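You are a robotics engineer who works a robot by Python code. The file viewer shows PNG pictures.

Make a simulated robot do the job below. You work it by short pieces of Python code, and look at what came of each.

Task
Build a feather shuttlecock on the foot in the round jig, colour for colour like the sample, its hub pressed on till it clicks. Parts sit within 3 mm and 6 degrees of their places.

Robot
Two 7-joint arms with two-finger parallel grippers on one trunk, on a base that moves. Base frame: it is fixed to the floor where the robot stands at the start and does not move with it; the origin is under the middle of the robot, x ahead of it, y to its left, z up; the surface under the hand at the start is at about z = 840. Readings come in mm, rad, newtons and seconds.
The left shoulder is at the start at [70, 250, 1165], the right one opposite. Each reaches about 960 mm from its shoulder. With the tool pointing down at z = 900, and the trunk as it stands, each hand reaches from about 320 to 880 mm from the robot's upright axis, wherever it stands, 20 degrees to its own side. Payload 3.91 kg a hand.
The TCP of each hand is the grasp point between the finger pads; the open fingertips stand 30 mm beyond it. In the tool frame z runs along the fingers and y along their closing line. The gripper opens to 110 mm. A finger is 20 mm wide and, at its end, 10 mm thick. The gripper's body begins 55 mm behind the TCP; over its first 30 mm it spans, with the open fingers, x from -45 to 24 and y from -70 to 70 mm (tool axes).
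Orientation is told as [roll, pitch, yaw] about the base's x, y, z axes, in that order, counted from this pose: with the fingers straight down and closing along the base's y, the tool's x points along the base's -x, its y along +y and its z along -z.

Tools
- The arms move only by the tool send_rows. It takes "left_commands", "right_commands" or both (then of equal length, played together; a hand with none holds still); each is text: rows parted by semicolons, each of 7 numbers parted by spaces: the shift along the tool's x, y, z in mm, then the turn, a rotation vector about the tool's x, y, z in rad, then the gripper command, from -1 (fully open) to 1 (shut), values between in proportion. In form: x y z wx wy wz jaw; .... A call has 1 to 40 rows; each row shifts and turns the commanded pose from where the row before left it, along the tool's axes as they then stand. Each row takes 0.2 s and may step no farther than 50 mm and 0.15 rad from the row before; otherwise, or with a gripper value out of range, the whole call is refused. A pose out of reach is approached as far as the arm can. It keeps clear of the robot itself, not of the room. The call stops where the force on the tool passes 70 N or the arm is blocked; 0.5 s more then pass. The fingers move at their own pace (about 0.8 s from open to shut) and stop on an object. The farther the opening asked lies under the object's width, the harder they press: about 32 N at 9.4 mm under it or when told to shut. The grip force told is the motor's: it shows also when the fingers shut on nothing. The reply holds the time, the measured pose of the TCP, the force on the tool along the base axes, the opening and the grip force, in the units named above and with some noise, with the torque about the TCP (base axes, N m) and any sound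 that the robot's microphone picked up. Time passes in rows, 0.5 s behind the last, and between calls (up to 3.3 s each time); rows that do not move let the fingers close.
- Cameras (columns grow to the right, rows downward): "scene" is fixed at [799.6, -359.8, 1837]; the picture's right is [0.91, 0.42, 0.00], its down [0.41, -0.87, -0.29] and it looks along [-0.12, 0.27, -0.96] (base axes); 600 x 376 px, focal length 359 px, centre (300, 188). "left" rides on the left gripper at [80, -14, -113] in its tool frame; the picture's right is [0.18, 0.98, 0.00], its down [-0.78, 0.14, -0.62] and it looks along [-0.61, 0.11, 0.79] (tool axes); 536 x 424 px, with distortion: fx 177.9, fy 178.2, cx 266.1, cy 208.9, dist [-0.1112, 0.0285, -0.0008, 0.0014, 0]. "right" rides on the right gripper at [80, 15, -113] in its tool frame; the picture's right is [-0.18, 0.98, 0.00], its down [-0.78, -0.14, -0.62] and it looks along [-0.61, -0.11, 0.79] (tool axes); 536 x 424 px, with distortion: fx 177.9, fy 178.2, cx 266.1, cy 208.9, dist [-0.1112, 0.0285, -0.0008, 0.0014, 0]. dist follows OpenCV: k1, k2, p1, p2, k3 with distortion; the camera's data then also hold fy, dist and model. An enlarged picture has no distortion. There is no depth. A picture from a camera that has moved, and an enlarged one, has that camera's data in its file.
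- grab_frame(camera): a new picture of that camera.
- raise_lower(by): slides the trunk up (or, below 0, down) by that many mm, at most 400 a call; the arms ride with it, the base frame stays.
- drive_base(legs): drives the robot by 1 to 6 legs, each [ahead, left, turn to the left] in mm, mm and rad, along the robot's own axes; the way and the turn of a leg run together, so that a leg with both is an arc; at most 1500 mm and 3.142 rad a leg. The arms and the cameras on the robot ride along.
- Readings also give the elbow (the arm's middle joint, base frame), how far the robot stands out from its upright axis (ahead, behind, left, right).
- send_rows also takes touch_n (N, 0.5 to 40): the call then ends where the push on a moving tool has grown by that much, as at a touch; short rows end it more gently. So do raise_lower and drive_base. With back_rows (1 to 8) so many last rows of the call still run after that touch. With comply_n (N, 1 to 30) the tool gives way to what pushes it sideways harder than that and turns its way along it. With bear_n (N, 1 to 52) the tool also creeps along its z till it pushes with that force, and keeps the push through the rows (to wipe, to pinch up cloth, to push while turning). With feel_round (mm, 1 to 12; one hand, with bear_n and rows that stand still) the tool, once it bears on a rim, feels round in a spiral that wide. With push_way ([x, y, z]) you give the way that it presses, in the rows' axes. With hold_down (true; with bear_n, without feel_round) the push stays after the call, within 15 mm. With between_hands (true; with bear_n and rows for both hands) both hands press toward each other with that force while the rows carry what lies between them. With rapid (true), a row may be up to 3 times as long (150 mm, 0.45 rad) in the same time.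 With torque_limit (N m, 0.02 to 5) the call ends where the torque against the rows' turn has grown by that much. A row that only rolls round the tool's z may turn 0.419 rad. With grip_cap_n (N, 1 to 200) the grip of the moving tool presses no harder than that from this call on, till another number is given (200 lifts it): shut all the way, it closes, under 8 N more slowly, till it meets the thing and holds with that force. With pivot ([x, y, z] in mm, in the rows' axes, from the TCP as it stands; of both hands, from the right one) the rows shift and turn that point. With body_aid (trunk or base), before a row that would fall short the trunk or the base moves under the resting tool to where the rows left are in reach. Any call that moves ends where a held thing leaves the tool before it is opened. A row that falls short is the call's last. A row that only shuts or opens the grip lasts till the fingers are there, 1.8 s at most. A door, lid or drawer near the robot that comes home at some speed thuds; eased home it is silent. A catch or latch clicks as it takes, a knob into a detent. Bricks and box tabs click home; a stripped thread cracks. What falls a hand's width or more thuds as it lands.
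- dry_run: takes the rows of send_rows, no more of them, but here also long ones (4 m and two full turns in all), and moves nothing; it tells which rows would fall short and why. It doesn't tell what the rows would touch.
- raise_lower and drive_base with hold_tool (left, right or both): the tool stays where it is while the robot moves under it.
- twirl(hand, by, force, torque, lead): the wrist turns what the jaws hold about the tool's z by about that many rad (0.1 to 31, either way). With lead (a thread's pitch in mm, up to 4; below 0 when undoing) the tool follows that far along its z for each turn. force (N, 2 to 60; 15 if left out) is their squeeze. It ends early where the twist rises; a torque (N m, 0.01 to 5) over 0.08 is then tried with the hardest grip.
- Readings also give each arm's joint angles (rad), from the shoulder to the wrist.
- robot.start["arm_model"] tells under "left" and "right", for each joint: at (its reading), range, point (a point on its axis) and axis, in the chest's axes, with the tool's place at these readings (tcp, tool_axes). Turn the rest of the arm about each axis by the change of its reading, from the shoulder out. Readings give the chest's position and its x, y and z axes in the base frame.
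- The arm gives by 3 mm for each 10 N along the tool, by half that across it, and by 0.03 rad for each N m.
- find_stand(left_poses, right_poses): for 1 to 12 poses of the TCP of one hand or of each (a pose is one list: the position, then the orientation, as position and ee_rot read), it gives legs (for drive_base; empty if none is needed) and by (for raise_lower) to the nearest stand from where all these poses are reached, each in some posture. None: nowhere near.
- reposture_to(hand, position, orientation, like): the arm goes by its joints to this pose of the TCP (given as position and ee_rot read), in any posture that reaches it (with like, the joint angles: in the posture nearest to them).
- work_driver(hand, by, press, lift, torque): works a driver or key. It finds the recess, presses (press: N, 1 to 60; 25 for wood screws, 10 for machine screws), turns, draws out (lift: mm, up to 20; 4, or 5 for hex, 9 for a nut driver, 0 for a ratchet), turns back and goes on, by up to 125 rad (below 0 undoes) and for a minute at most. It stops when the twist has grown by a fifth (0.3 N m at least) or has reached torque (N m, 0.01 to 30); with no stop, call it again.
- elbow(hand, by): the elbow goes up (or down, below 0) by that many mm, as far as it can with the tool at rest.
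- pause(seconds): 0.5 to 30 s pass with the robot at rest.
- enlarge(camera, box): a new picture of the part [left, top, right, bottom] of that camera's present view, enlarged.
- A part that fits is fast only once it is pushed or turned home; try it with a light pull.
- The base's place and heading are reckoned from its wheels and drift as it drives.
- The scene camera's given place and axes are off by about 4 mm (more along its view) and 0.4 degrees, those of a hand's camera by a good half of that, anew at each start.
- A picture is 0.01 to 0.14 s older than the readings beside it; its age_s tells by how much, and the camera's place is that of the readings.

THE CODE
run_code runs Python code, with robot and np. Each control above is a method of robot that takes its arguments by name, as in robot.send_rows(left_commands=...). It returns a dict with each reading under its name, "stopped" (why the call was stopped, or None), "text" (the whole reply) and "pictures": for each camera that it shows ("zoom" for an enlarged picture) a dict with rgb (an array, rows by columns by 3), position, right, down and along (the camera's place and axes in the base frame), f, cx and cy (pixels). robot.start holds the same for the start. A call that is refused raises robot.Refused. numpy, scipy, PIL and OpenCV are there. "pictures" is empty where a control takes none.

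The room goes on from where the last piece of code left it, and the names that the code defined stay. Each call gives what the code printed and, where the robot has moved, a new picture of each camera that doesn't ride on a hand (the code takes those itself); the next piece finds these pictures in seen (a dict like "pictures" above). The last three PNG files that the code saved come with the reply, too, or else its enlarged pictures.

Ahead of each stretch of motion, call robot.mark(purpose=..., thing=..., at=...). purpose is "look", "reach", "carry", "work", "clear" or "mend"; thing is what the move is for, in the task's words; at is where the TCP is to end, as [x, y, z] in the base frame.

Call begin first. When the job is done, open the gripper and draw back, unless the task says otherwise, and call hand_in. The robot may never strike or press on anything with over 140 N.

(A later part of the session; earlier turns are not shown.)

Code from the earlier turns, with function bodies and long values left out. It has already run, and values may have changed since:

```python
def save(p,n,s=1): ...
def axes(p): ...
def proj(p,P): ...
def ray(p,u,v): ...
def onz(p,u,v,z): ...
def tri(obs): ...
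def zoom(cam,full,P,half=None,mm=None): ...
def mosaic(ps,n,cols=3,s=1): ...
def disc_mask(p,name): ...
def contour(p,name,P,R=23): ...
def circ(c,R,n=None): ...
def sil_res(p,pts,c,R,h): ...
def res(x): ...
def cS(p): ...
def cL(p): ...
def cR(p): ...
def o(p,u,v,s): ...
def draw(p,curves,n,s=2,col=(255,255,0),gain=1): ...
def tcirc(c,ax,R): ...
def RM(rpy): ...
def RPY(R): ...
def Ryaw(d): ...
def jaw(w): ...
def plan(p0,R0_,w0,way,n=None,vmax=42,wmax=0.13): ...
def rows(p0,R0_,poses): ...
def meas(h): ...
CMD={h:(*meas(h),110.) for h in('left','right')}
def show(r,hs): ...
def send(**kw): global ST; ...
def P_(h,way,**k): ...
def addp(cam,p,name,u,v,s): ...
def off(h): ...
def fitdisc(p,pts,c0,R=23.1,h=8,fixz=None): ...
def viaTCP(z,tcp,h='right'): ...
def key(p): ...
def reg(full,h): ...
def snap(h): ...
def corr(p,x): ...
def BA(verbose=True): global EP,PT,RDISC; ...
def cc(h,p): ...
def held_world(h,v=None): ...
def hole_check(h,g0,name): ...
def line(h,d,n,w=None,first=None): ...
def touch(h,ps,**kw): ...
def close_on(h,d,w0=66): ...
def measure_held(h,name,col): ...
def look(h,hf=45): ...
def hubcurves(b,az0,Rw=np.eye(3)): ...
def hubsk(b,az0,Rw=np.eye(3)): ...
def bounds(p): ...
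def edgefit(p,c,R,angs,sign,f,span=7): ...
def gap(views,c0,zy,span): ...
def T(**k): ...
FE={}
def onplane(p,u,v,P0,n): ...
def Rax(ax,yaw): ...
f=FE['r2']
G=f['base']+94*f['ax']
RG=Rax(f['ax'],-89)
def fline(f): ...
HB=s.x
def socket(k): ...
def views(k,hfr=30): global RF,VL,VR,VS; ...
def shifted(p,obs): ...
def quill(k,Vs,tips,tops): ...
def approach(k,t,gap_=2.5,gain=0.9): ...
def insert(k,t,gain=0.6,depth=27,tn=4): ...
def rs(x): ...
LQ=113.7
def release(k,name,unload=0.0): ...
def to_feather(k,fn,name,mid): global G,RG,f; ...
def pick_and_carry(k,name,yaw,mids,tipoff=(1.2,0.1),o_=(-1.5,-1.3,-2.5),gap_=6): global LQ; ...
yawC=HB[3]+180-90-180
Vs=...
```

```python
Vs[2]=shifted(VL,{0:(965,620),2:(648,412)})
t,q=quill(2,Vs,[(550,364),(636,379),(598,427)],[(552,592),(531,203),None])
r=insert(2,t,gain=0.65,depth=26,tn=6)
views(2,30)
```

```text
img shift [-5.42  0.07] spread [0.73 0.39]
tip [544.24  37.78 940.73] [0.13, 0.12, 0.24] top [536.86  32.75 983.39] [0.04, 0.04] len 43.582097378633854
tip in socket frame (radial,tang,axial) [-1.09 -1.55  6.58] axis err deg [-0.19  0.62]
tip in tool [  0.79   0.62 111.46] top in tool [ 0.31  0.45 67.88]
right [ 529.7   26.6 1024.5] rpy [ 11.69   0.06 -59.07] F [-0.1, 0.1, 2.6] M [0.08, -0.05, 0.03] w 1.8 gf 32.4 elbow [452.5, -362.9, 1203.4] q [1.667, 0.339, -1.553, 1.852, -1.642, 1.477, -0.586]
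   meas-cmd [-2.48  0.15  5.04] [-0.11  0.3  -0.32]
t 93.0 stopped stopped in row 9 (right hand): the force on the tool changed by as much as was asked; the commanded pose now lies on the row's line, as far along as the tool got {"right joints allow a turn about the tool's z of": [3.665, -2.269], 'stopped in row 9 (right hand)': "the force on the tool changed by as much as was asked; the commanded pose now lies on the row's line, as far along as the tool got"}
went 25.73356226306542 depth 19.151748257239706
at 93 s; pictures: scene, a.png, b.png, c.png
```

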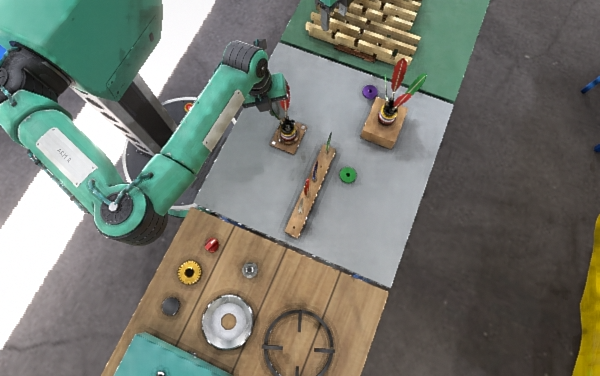

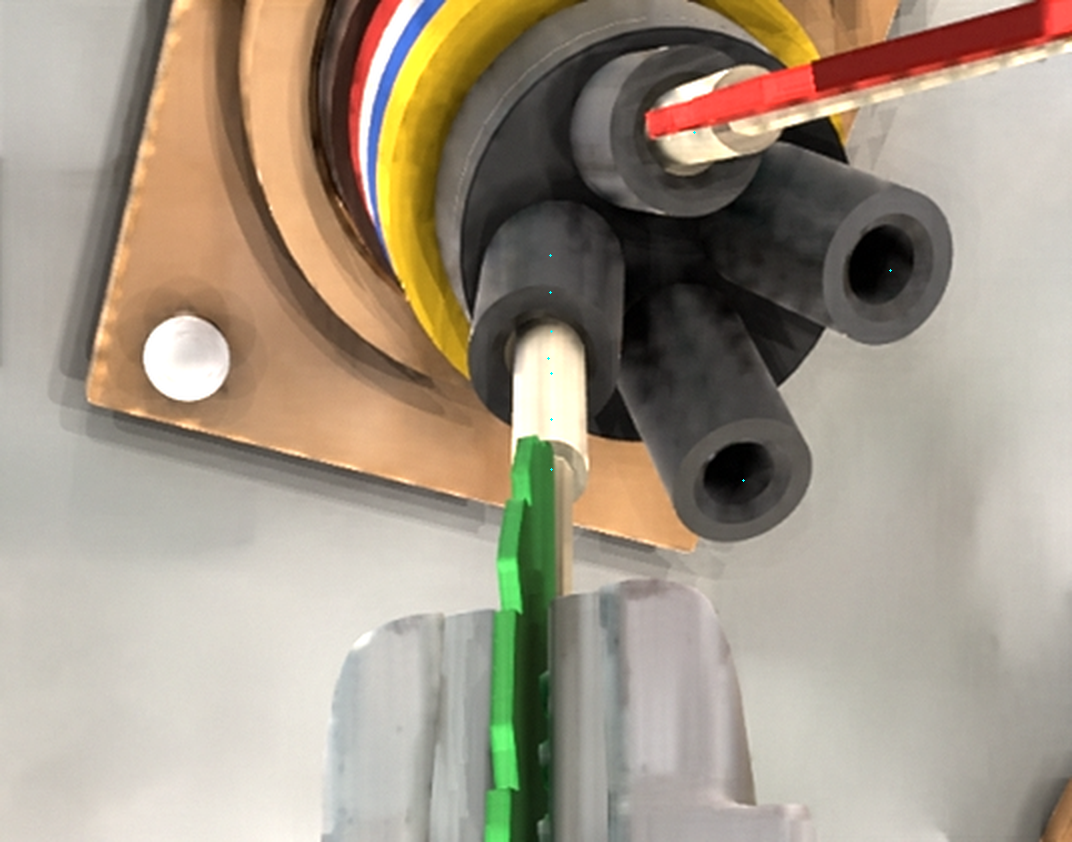

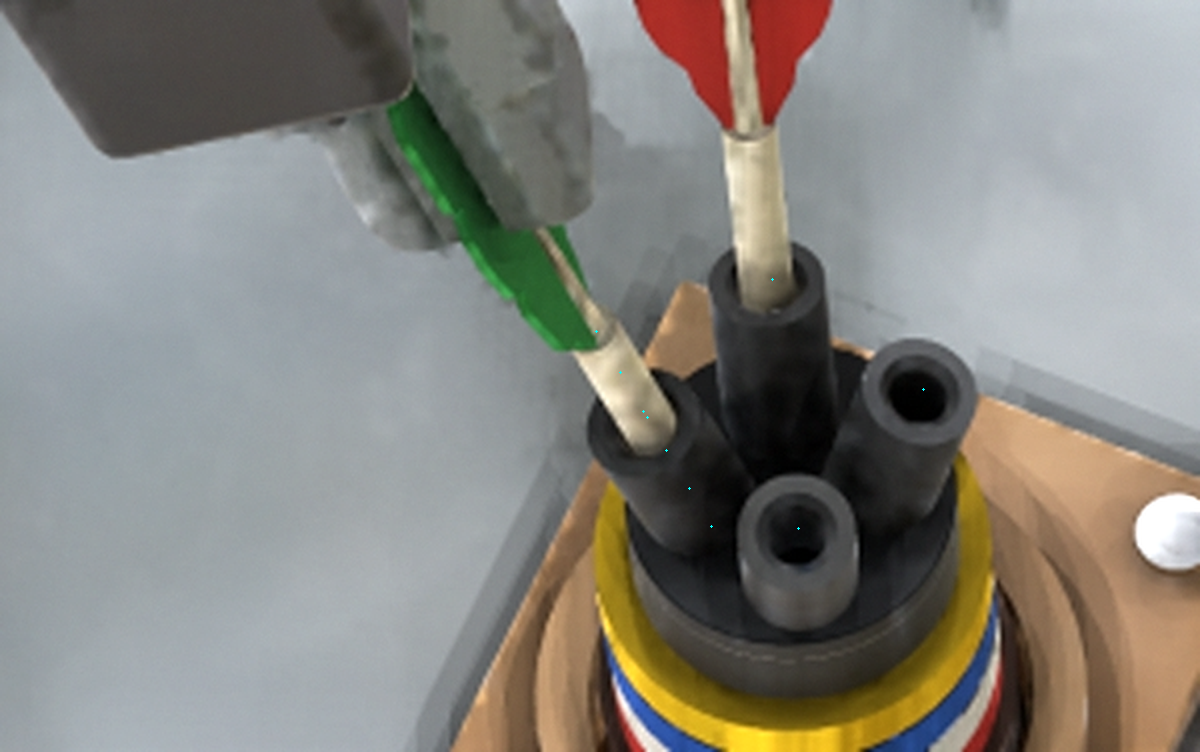

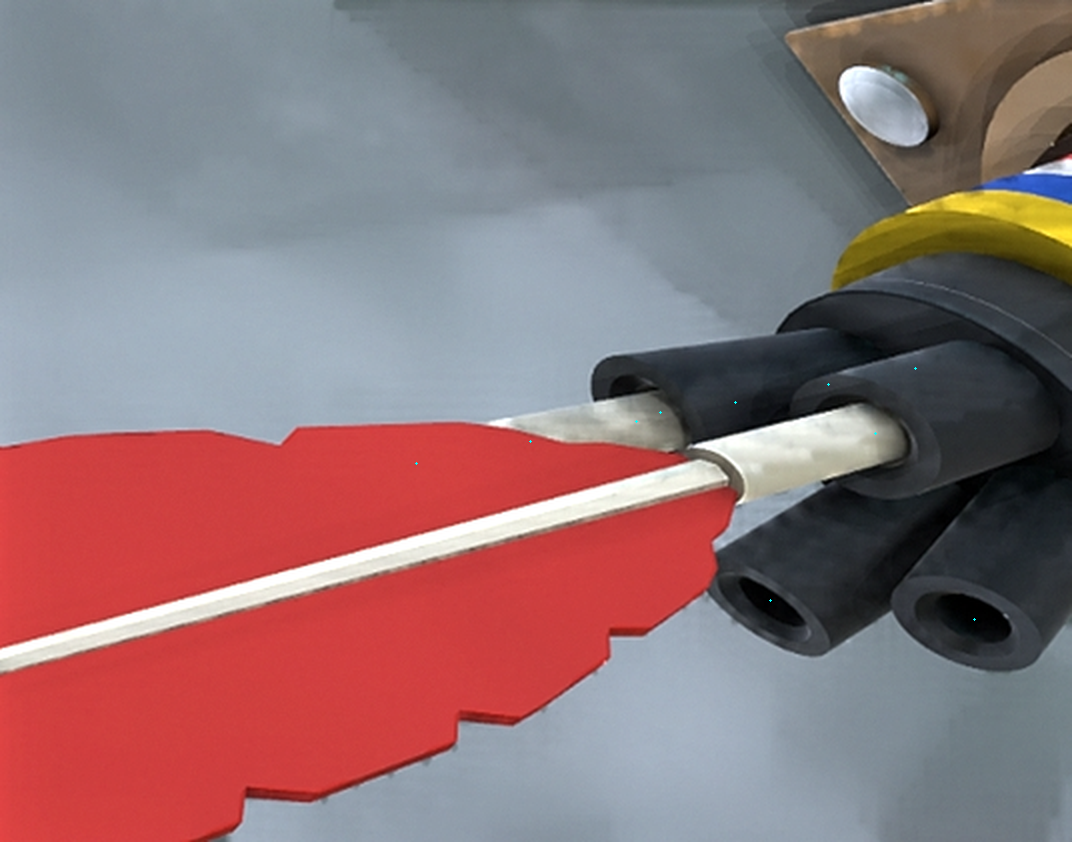

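```python
r=release(2,'green feather',0.8)
r=to_feather(2,'r1','red feather',[([600,-50,1112],Rax([-0.09,-0.05,1],-74),24)])
```

```text
right [ 529.8   26.1 1024.5] rpy [ 11.57   0.11 -58.61] F [1.1, 0.3, 1.3] M [0.02, 0.03, 0.01] w 22.6 gf 0.0 elbow [454.9, -364.1, 1203.5] q [1.667, 0.34, -1.552, 1.852, -1.641, 1.475, -0.597]
   meas-cmd [-1.21  0.63 -2.46] [-0.12  0.42  0.14]
t 94.1 stopped None {"right joints allow a turn about the tool's z of": [3.665, -2.269]}
[[535.0, 28.0, 1005.0], [531.0, 26.0, 1027.0], [525.0, 22.0, 1061.0], [519.0, 19.0, 1091.0], [531.0, 5.0, 1090.0], [561.0, -18.0, 1088.0], [593.0, -42.0, 1084.0], [621.0, -62.0, 1078.0], [651.0, -84.0, 1066.0], [677.0, -102.0, 1049.0], [690.0, -111.0, 1028.0], [692.0, -111.0, 997.0], [693.0, -110.0, 964.0], [693.0, -110.0, 942.0], [694.0, -110.0, 934.0]]
every row is in reach
right [ 690.5 -109.6  961.4] rpy [  1.72   0.4  -87.95] F [0.7, -0.4, -0.6] M [0.0, 0.02, 0.0] w 23.7 gf 0.0 elbow [444.2, -395.9, 1163.9] q [1.571, 0.424, -1.6, 1.353, -1.585, 1.515, -0.675]
   meas-cmd [-2.19  0.62 -3.04] [-0.3   0.18  0.04]
t 97.5 stopped None {"right joints allow a turn about the tool's z of": [3.665, -2.269]}
feather in tool [-2.    0.21 -3.05]
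at 98 s; pictures: scene, a.png, b.png
```

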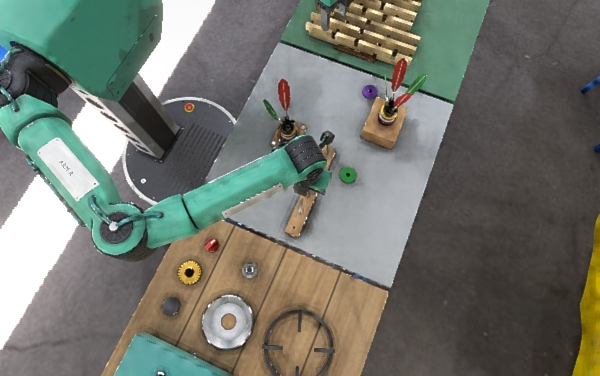

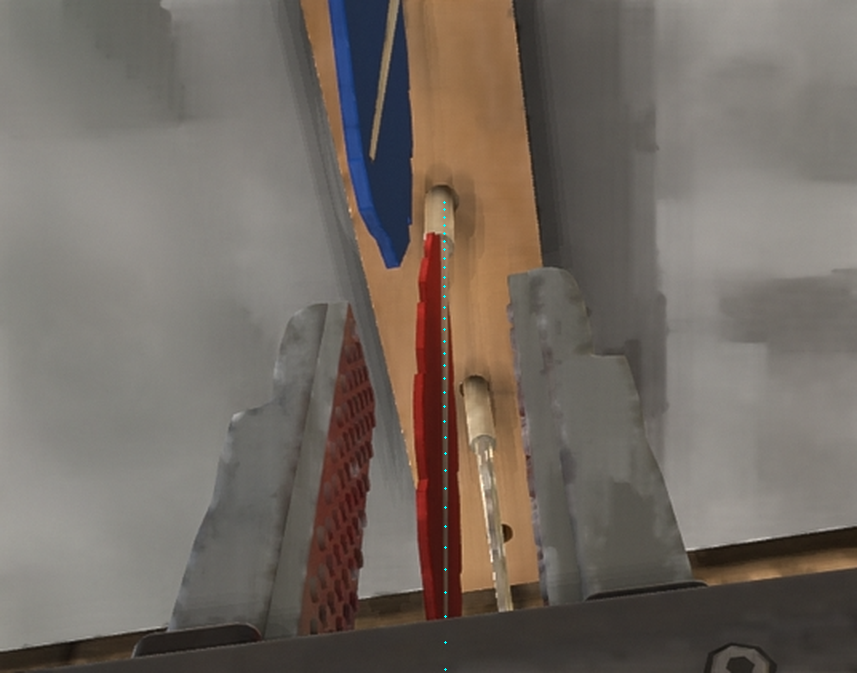

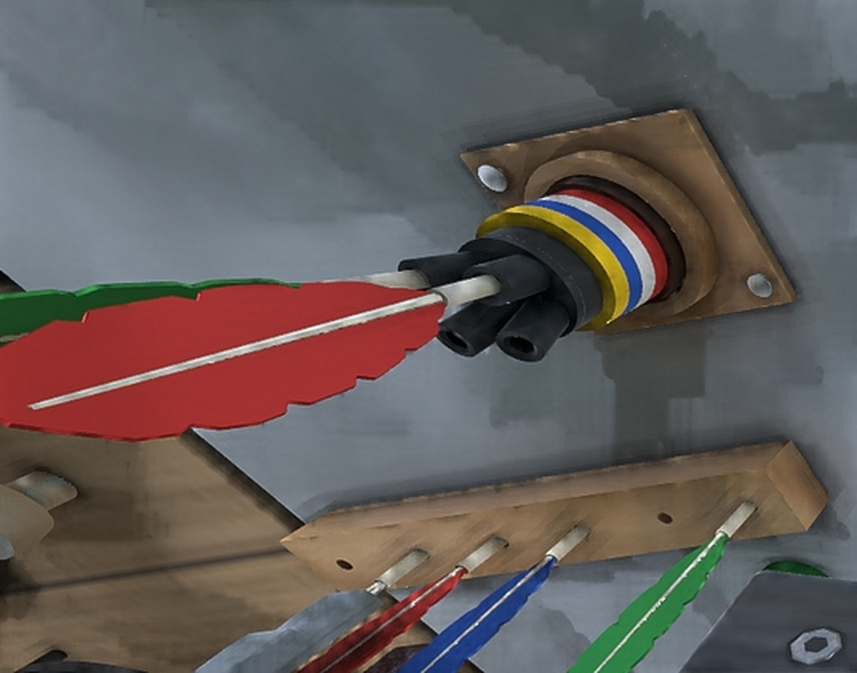

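```python
yawD=HB[3]+270-90-360
r=pick_and_carry(3,'red feather',yawD,lambda p,hov,ax,e,RB:[(p+[-45,4,98],Rax([0,0,1],-100),0),([612,-55,1074],Rax(ax+[0,0,1.0],-128),0),(hov+ax*16+e*6,Rax(ax+[0,0,0.1],yawD+3),0)],tipoff=(-0.7,0.3),o_=(-1.3,0.3,-2.3))
```

```text
right [ 690.5 -109.4  961.4] rpy [  1.43   0.74 -88.06] F [0.6, 0.2, 0.1] M [-0.01, -0.1, 0.0] w 1.5 gf 31.9 elbow [444.6, -395.0, 1163.5] q [1.569, 0.426, -1.597, 1.353, -1.581, 1.513, -0.679]
   meas-cmd [-2.19  0.82 -3.04] [ 0.04  0.48 -0.07]
t 98.7 stopped None {'left_mean force': [0.08, 0.18, 0.06], 'right_mean force': [0.68, 0.12, 0.25], "right joints allow a turn about the tool's z of": [3.665, -2.269]}
[[696.0, -109.0, 860.0], [696.0, -109.0, 881.0], [691.0, -109.0, 908.0], [668.0, -108.0, 936.0], [647.0, -106.0, 951.0], [634.0, -96.0, 956.0], [623.0, -80.0, 959.0], [614.0, -61.0, 962.0], [603.0, -41.0, 963.0], [590.0, -13.0, 962.0], [578.0, 15.0, 959.0], [571.0, 27.0, 949.0], [569.0, 31.0, 942.0]]
every row is in reach
right [ 578.8    9.3 1051.7] rpy [ -12.32    0.   -149.03] F [0.0, 1.0, 0.2] M [0.01, 0.01, -0.02] w 1.5 gf 32.3 elbow [448.8, -366.5, 1204.7] q [1.663, 0.344, -1.511, 1.566, -1.323, 1.522, 0.691]
   meas-cmd [-2.28 -1.42 -0.25] [ 0.27  0.16 -0.27]
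t 101.7 stopped None {"right joints allow a turn about the tool's z of": [2.967, -3.665]}
at 102 s; pictures: scene, a.png, b.png, c.png
```

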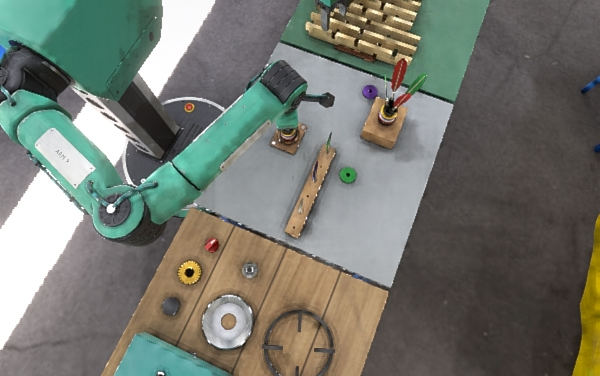

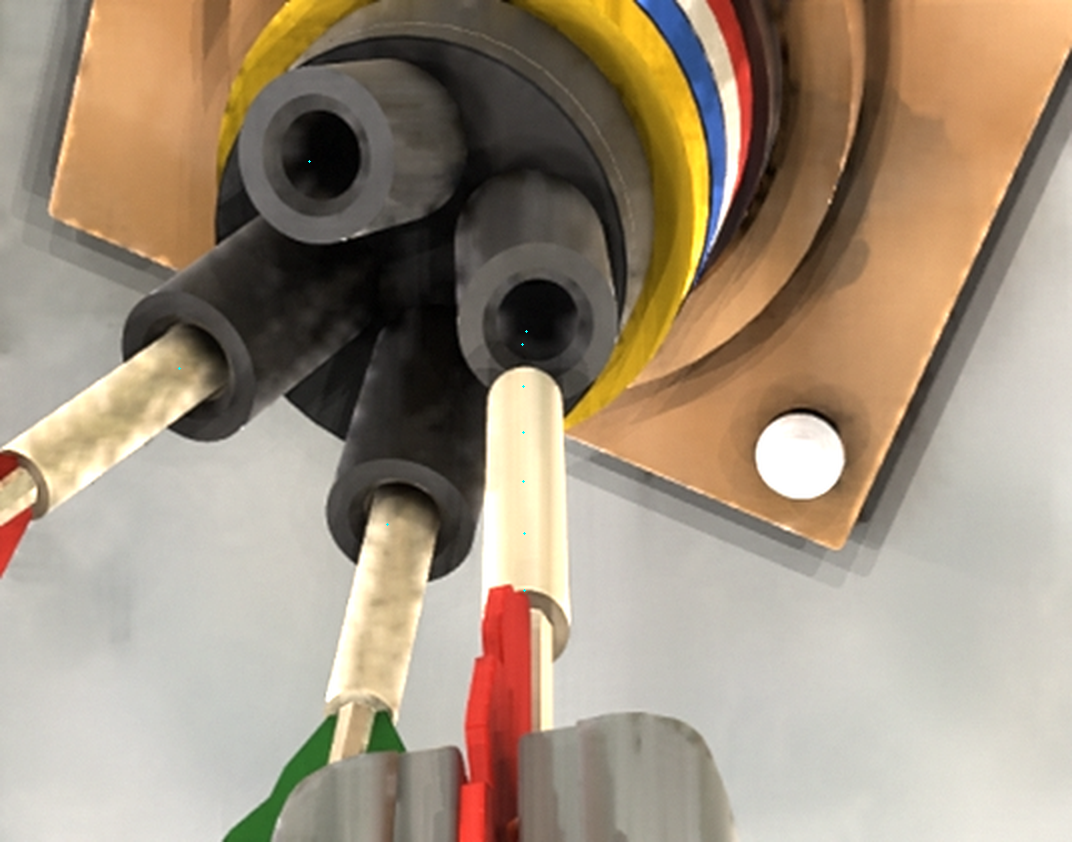

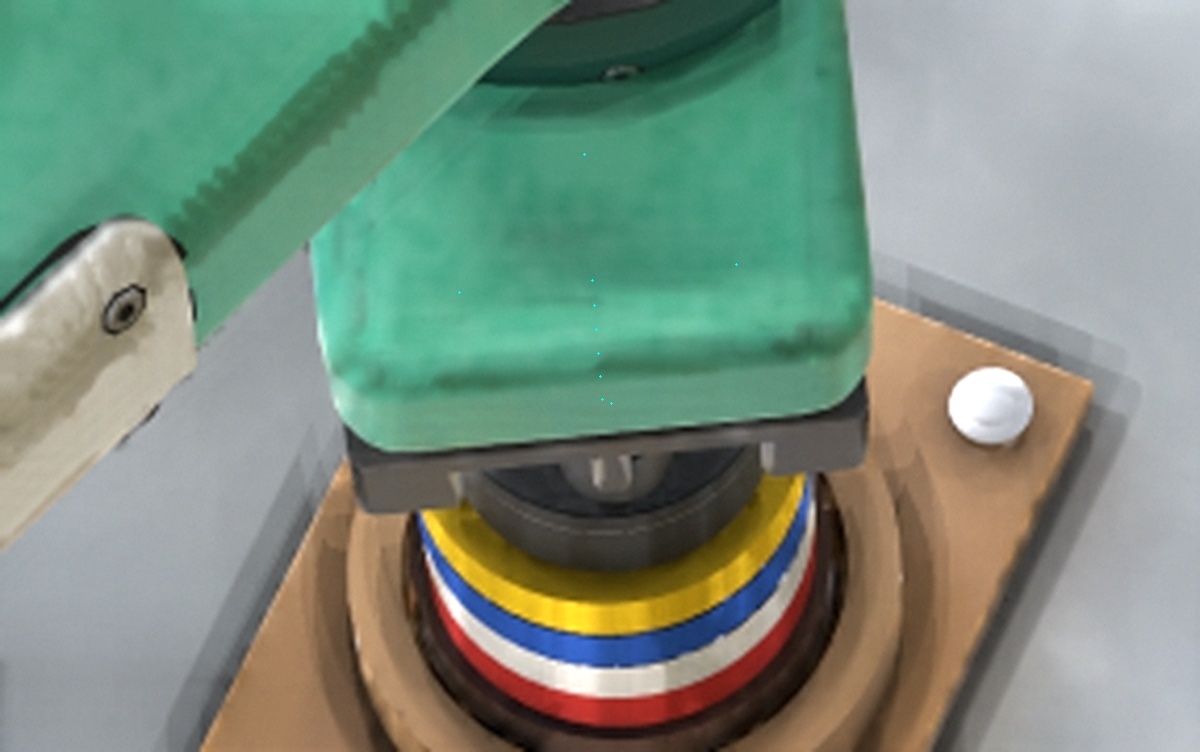

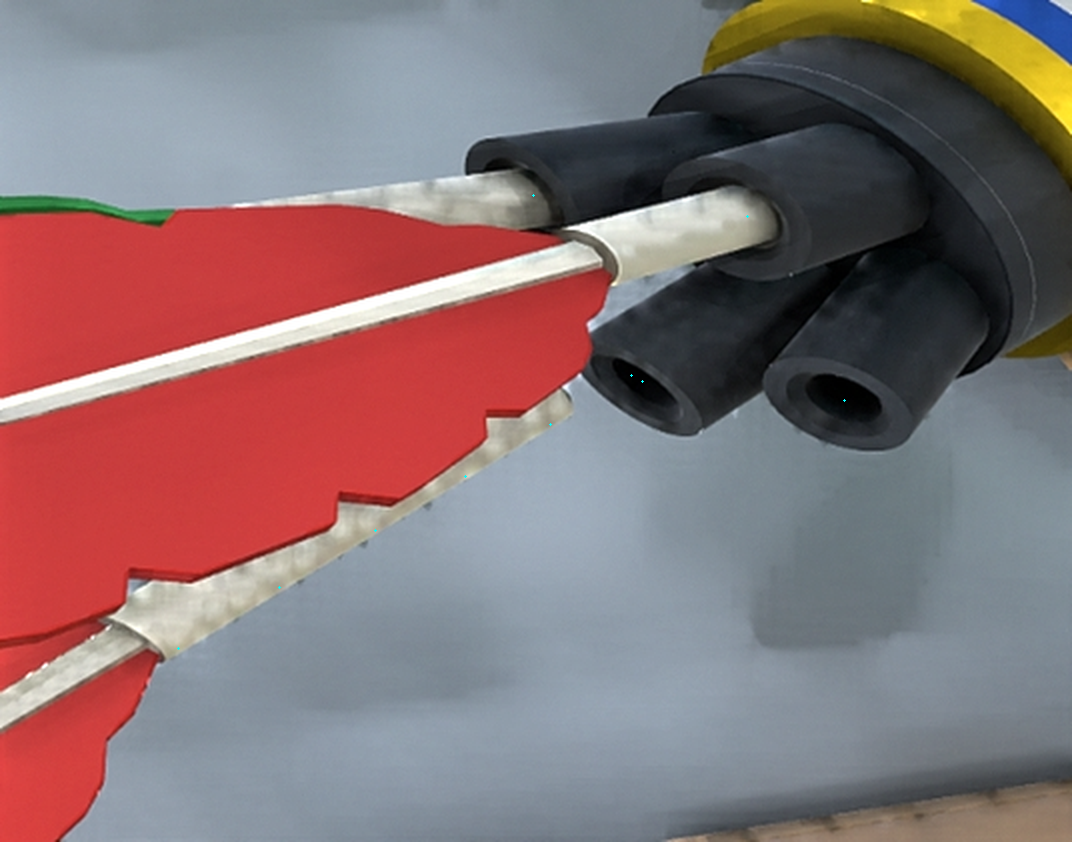

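```python
Vs=[shifted(VR,{0:(316,154),3:(538,322),1:(187,367),2:(402,522)}),shifted(VL,{0:(837,402),3:(637,384),1:(737,216)})]
t,q=quill(3,Vs,[(525,403),(548,395)],[(527,627),(133,640)])
a=q-t;cur=[tcirc(t,a,3),tcirc(q,a,3),tcirc(socket(3)[0],socket(3)[1],6.5)]
mosaic([draw(v,cur,None,1.6,col=(0,0,255),gain=1.2) for v in Vs],'a.png',2)
```

```text
img shift [ 5.02 -2.57] spread [1.57 1.75]
img shift [-3.93  0.5 ] spread [0.93 0.55]
tip [563.99  29.68 941.85] [0.32, 0.32] top [568.93  21.53 984.79] [0.13, 0.13] len 43.98441538935849
tip in socket frame (radial,tang,axial) [-1.5  -3.12  7.64] axis err deg [0.51 0.  ]
tip in tool [ -2.21  -1.08 112.67] top in tool [-2.17 -0.93 68.69]
at 102 s; pictures: a.png
```

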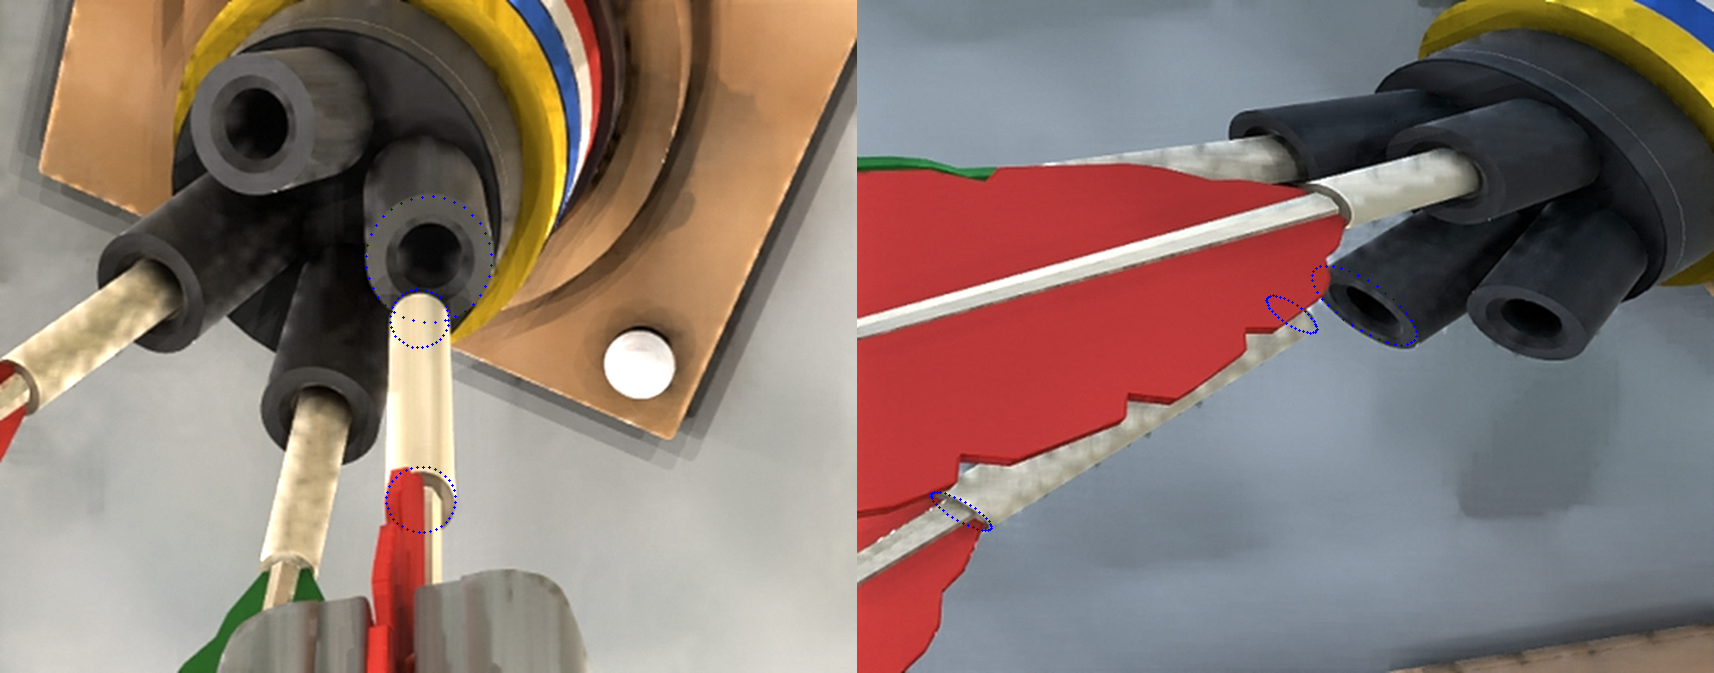

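```python
r=approach(3,t,gap_=2.5,gain=0.75)
views(3,26)
```

```text
right [ 581.6   10.3 1045. ] rpy [ -12.09    0.06 -148.91] F [-0.3, -0.1, -0.6] M [-0.03, -0.01, 0.02] w 1.5 gf 32.0 elbow [452.8, -363.8, 1201.6] q [1.655, 0.339, -1.517, 1.557, -1.332, 1.515, 0.682]
   meas-cmd [-1.49 -1.6  -1.69] [ 0.11 -0.   -0.16]
t 102.7 stopped None {"right joints allow a turn about the tool's z of": [2.967, -3.665]}
at 103 s; pictures: scene, a.png, b.png, c.png
```

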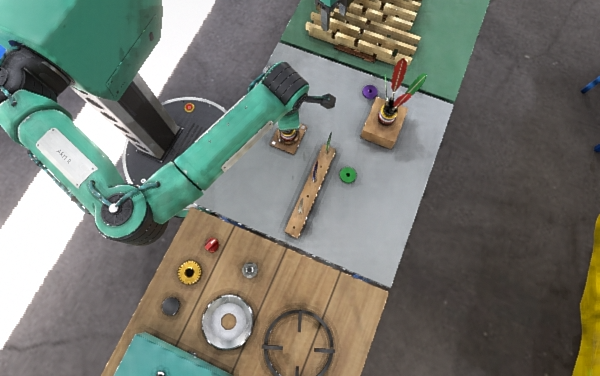

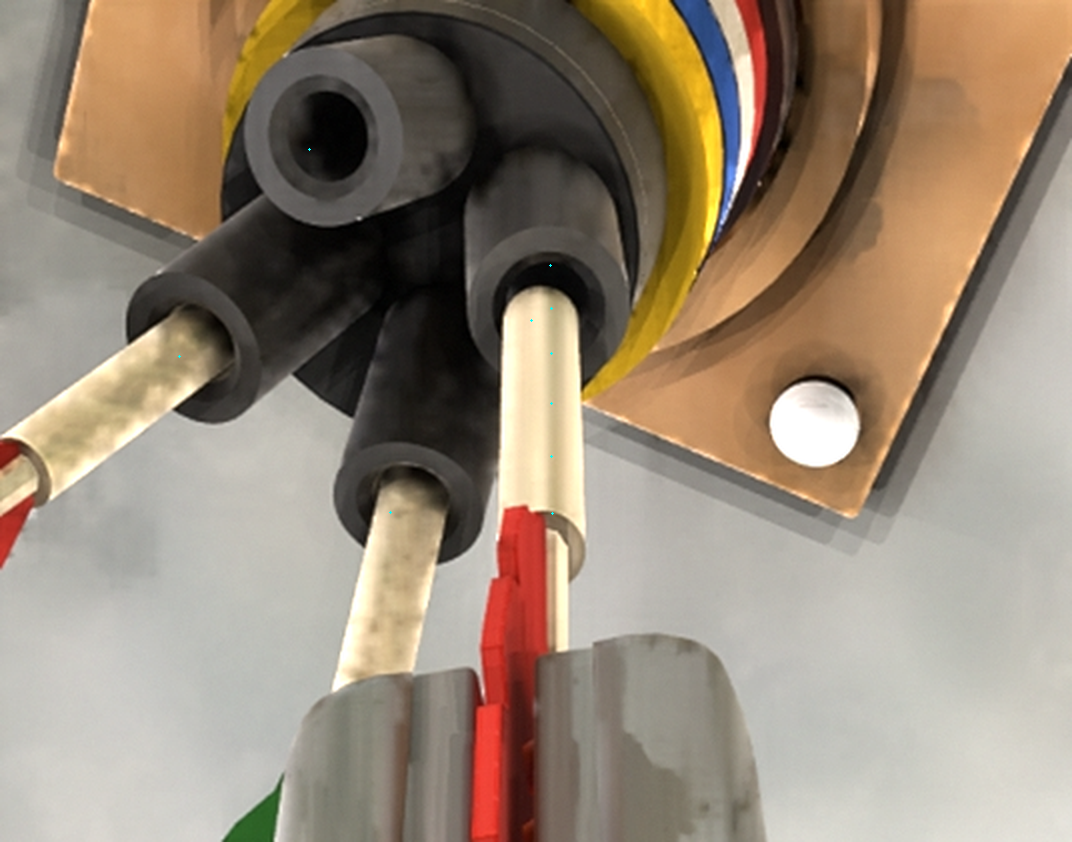

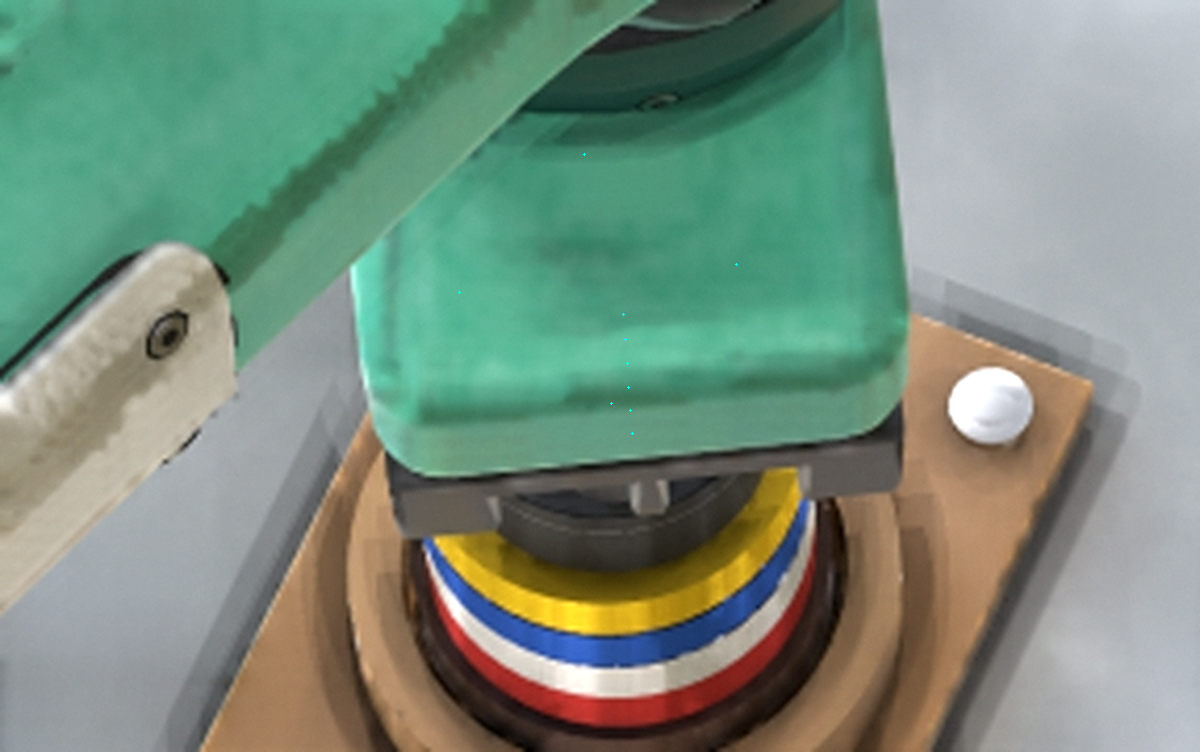

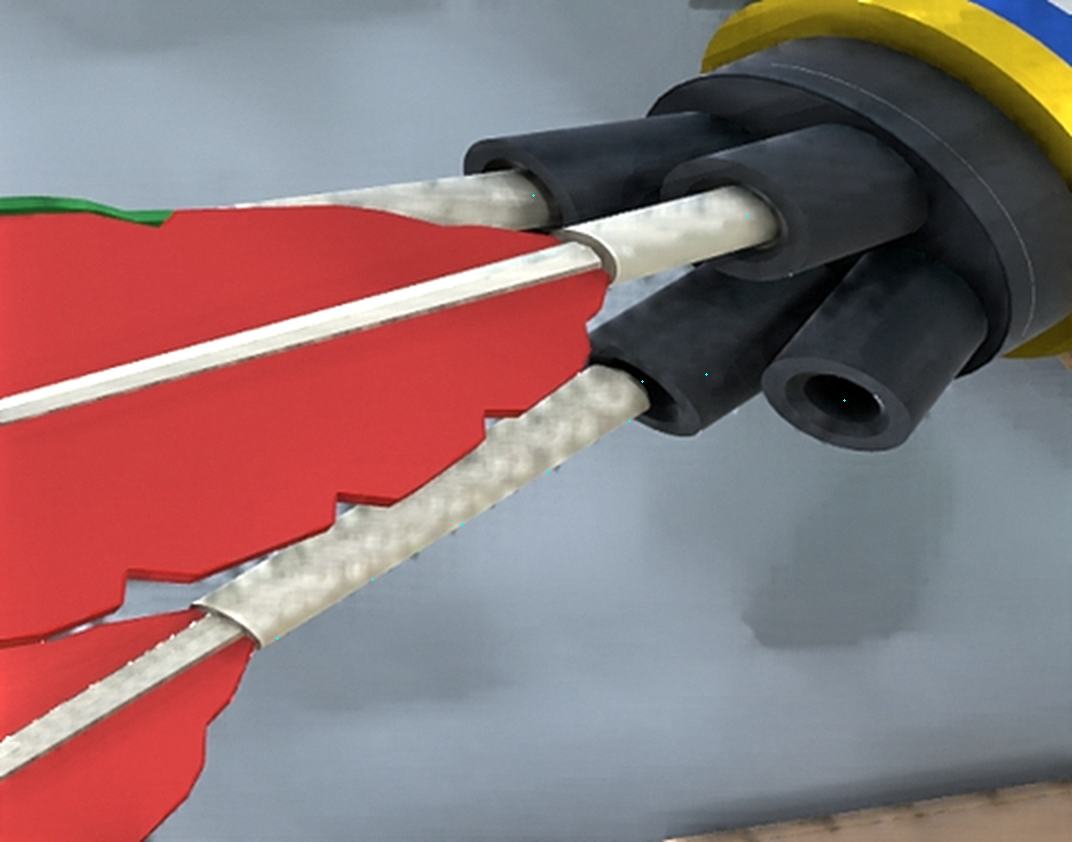

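```python
Vs=[shifted(VR,{0:(323,136),3:(549,306)}),shifted(VL,{0:(835,403),3:(636,384),1:(735,216)})]
t,q=quill(3,Vs,[(541,323),(620,387)],[(542,547),(226,626)])
M,ax,e=socket(3);d=t-M;assert np.linalg.norm(d-(d@ax)*ax)<1.6
r=insert(3,t,gain=0.7,depth=26,tn=6)
views(3,30)
```

```text
img shift [ 7.81 -7.09] spread [1.17 0.22]
img shift [-4.77  0.67] spread [1.14 0.66]
tip [566.11  31.36 935.76] [0.25, 0.25] top [571.19  23.24 978.72] [0.05, 0.05] len 44.0140111278159
tip in socket frame (radial,tang,axial) [-0.56 -0.43  1.61] axis err deg [0.56 0.17]
tip in tool [ -2.5   -2.57 112.27] top in tool [-2.3  -2.22 68.25]
right [ 580.5   15.7 1023.7] rpy [ -12.2     0.06 -148.97] F [-0.3, 0.3, 0.5] M [0.03, 0.02, 0.0] w 1.5 gf 32.2 elbow [455.8, -360.7, 1190.2] q [1.627, 0.335, -1.532, 1.562, -1.356, 1.489, 0.686]
   meas-cmd [-0.07 -0.94  4.1 ] [ 0.2   0.06 -0.21]
t 105.2 stopped stopped in row 9 (right hand): the force on the tool changed by as much as was asked; the commanded pose now lies on the row's line, as far along as the tool got {"right joints allow a turn about the tool's z of": [2.793, -3.665], 'stopped in row 9 (right hand)': "the force on the tool changed by as much as was asked; the commanded pose now lies on the row's line, as far along as the tool got"}
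went 21.913045617755035 depth 20.305069924719984
at 105 s; pictures: scene, a.png, b.png, c.png
```

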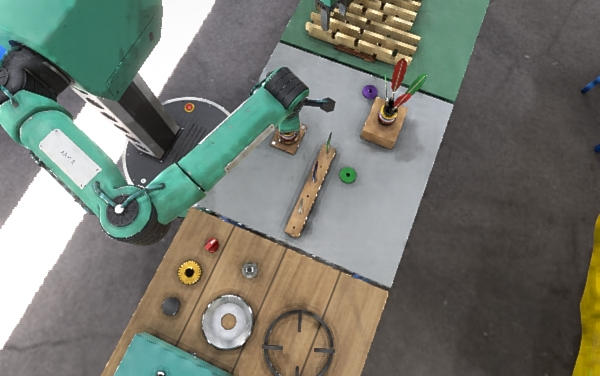

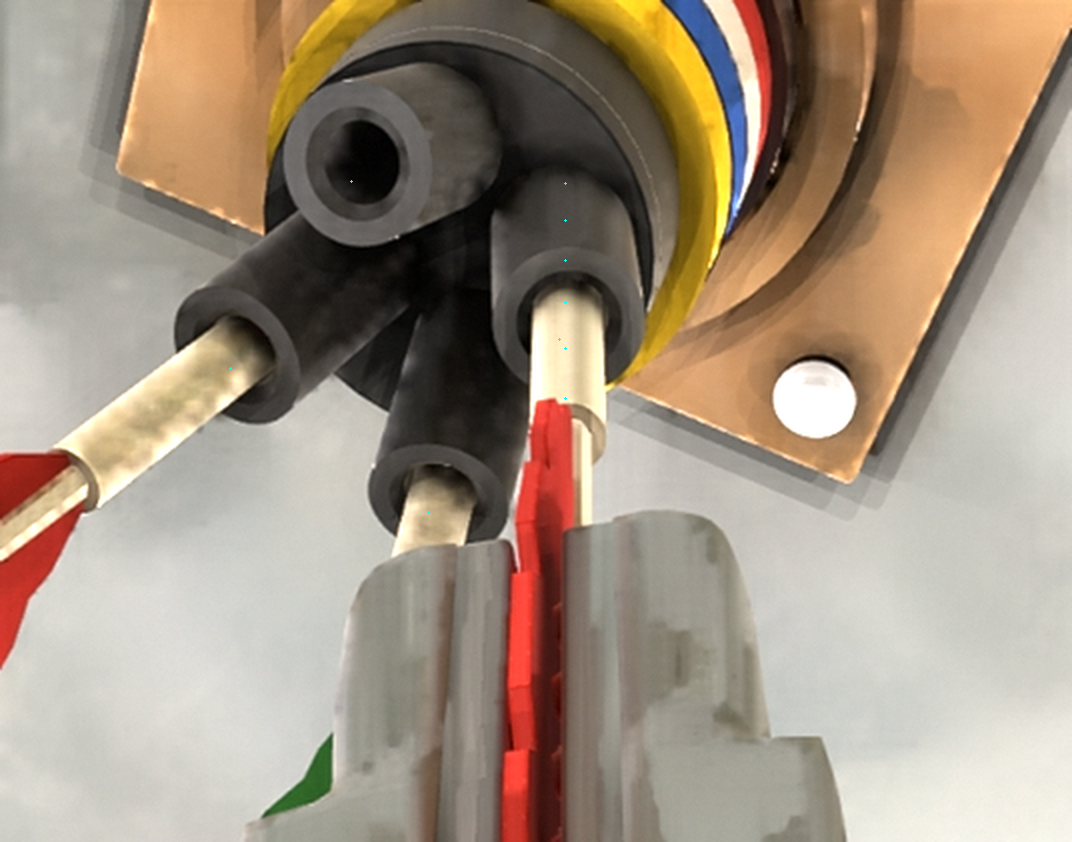

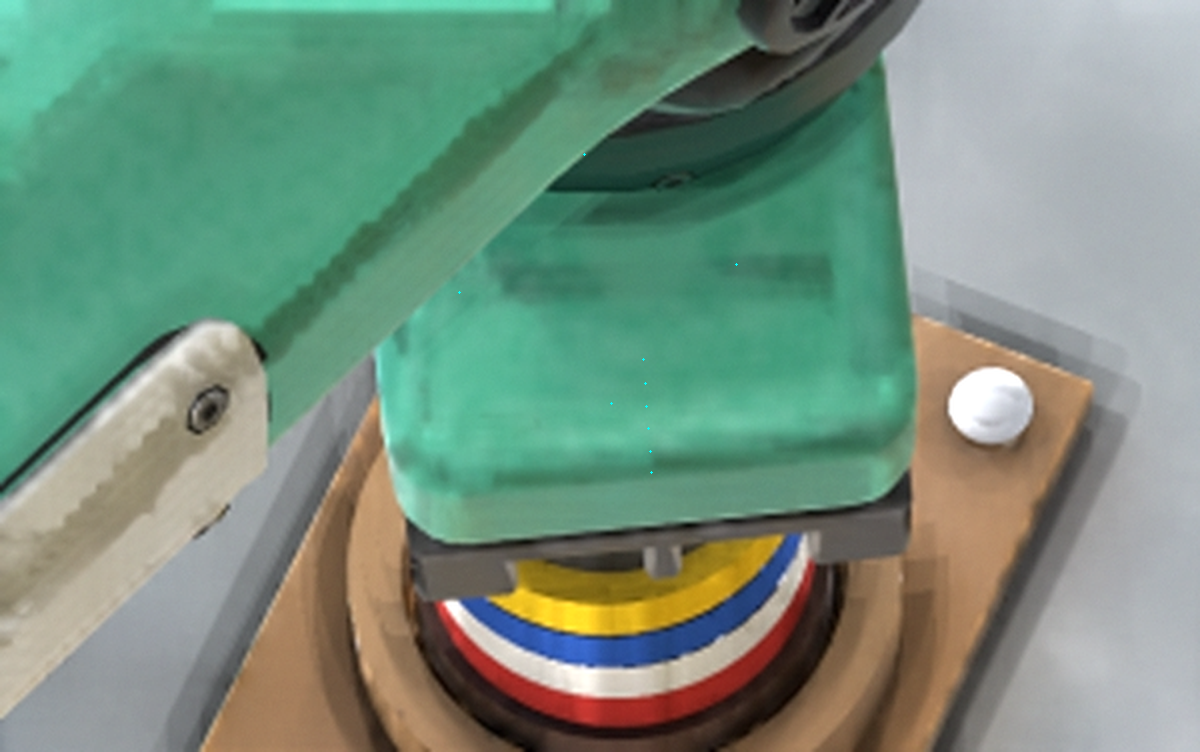

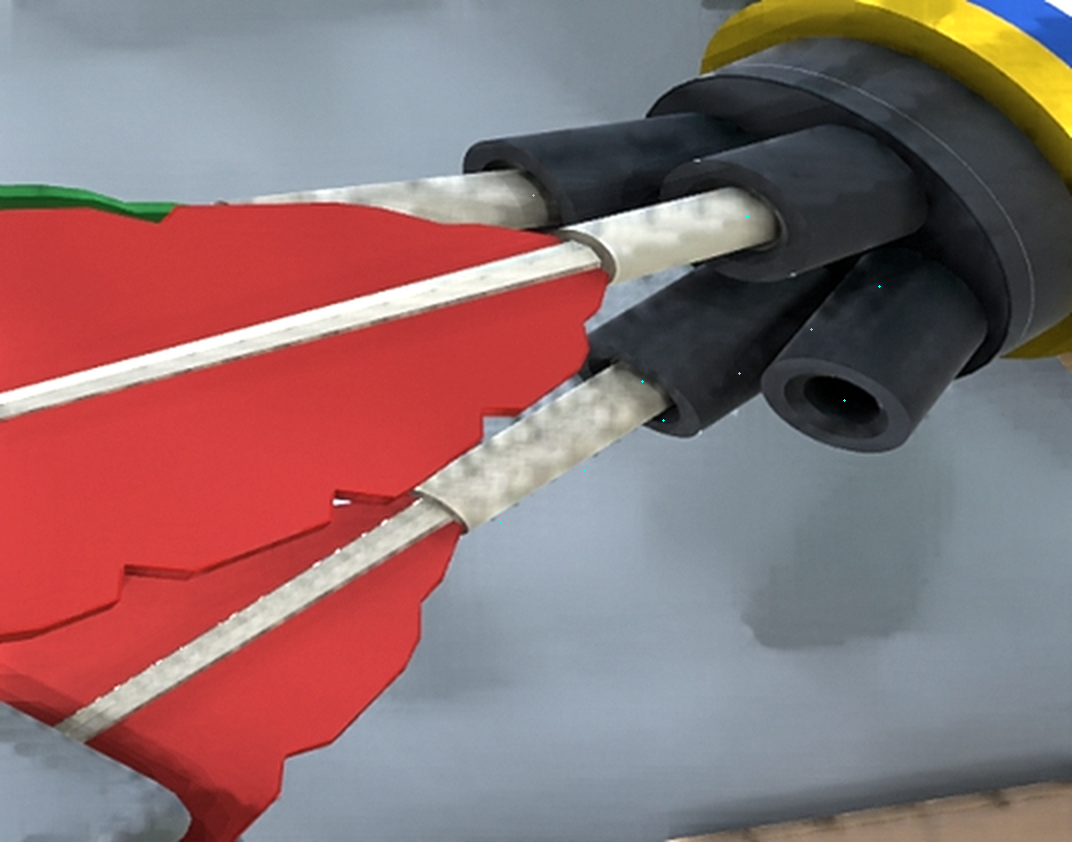

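```python
r=release(3,'red feather',0.0)
r=to_feather(3,'g1','green feather',[([645,16,1108],Rax([0.05,-0.09,1],-116),24)])
```

```text
right [ 580.3   15.4 1023.5] rpy [ -12.32   -0.23 -148.85] F [0.0, -0.8, -0.1] M [0.03, 0.01, -0.02] w 22.6 gf 0.2 elbow [455.8, -360.7, 1190.2] q [1.627, 0.335, -1.532, 1.562, -1.356, 1.491, 0.686]
   meas-cmd [-1.69 -1.9  -1.89] [ 0.15  0.36 -0.1 ]
t 106.1 stopped None {'left_mean force': [-0.18, -0.16, 0.08], 'right_mean force': [-0.09, 0.23, 0.42], "right joints allow a turn about the tool's z of": [2.793, -3.665]}
[[580.0, 21.0, 1004.0], [582.0, 17.0, 1026.0], [586.0, 11.0, 1063.0], [590.0, 6.0, 1090.0], [598.0, 6.0, 1089.0], [610.0, 9.0, 1087.0], [624.0, 13.0, 1084.0], [638.0, 17.0, 1080.0], [652.0, 21.0, 1074.0], [669.0, 24.0, 1064.0], [684.0, 27.0, 1049.0], [692.0, 30.0, 1031.0], [692.0, 31.0, 1000.0], [692.0, 32.0, 965.0], [692.0, 33.0, 942.0], [692.0, 33.0, 934.0]]
every row is in reach
right [688.9  29.7 960.9] rpy [ -0.52   1.78 -88.06] F [1.0, -1.2, 0.0] M [0.0, 0.0, 0.0] w 23.5 gf 0.1 elbow [469.2, -279.2, 1162.3] q [1.555, 0.122, -1.58, 1.127, -1.559, 1.529, -0.6]
   meas-cmd [-3.03 -2.22 -3.55] [-0.03  0.27 -0.05]
t 109.8 stopped None {"right joints allow a turn about the tool's z of": [3.665, -2.269]}
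feather in tool [ 0.89  1.02 -3.54]
at 110 s; pictures: scene, a.png, b.png
```

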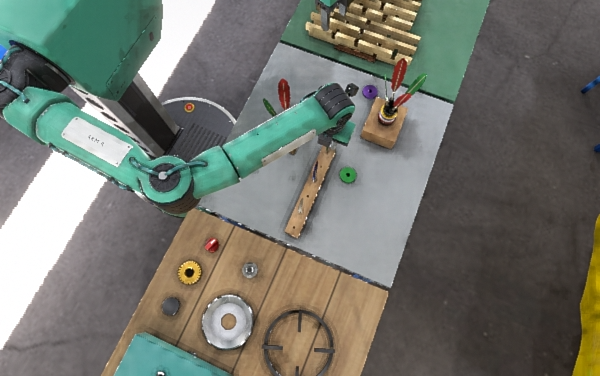

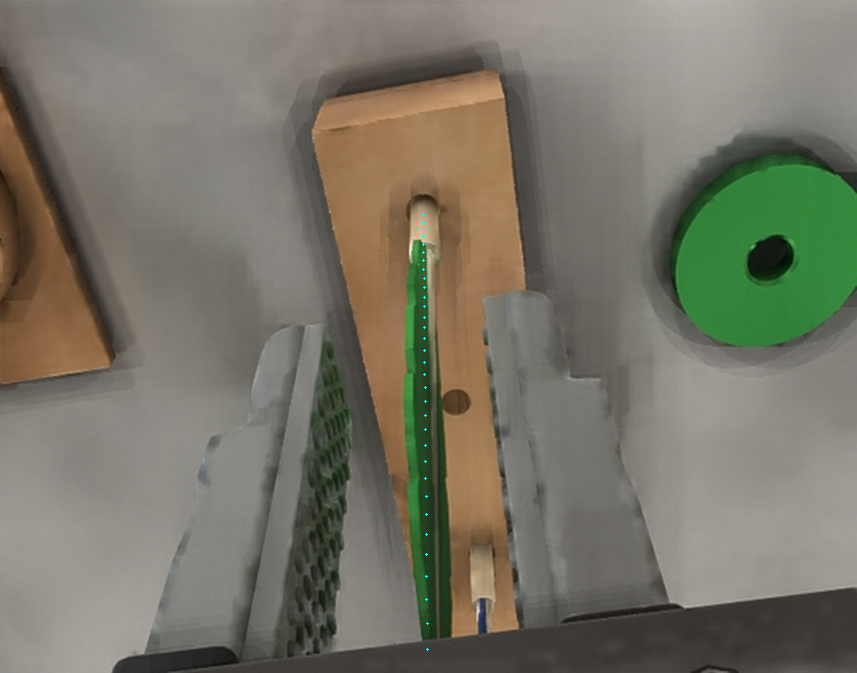

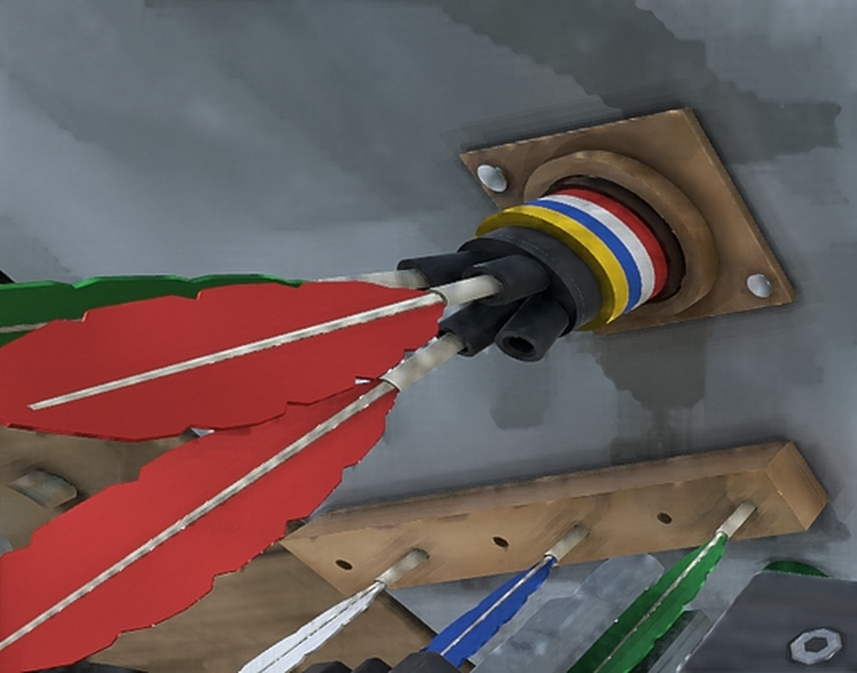

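```python
_c=CMD['right'];_sh=np.array([0.7,0,0]);_send=send
def send(**kw):
    global send
    send=_send;kw['right']=[(q[0]+_sh,q[1],q[2]) for q in kw['right']];return _send(**kw)
yawA=HB[3]-90
r=pick_and_carry(0,'green feather',yawA,lambda p,hov,ax,e,RB:[(p+[-35,28,98],Rax(ax+[0,0,3],-76),0),(hov+ax*18+e*10,Rax(ax+[0,0,0.15],yawA-2),0)],tipoff=(1.6,0.2),o_=(-2.3,-1.0,-2.4))
```

```text
right [690.3  30.5 961.1] rpy [ -0.52   1.78 -88.06] F [0.9, 0.7, -0.2] M [0.01, -0.06, 0.01] w 1.5 gf 32.2 elbow [471.3, -276.1, 1163.0] q [1.555, 0.119, -1.581, 1.119, -1.559, 1.529, -0.604]
   meas-cmd [-2.33 -1.42 -3.35] [-0.03  0.27 -0.05]
t 110.7 stopped None {'left_mean force': [0.2, -0.09, 0.13], 'right_mean force': [0.8, -0.29, -0.12], "right joints allow a turn about the tool's z of": [3.665, -2.269]}
[[692.0, 35.0, 860.0], [692.0, 34.0, 881.0], [689.0, 35.0, 909.0], [672.0, 47.0, 937.0], [650.0, 57.0, 951.0], [622.0, 62.0, 956.0], [594.0, 62.0, 959.0], [580.0, 56.0, 949.0], [576.0, 53.0, 942.0]]
every row is in reach
right [ 593.1   62.8 1049.1] rpy [-12.32   0.   -58.9 ] F [0.1, 0.2, -0.8] M [-0.01, -0.01, -0.03] w 1.5 gf 32.5 elbow [467.1, -252.2, 1220.2] q [1.7, 0.058, -1.576, 1.246, -1.321, 1.78, -0.908]
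   meas-cmd [-2.61 -2.12 -2.64] [-0.16  0.27 -0.15]
t 113.0 stopped None {"right joints allow a turn about the tool's z of": [4.363, -2.094]}
at 113 s; pictures: scene, a.png, b.png, c.png
```

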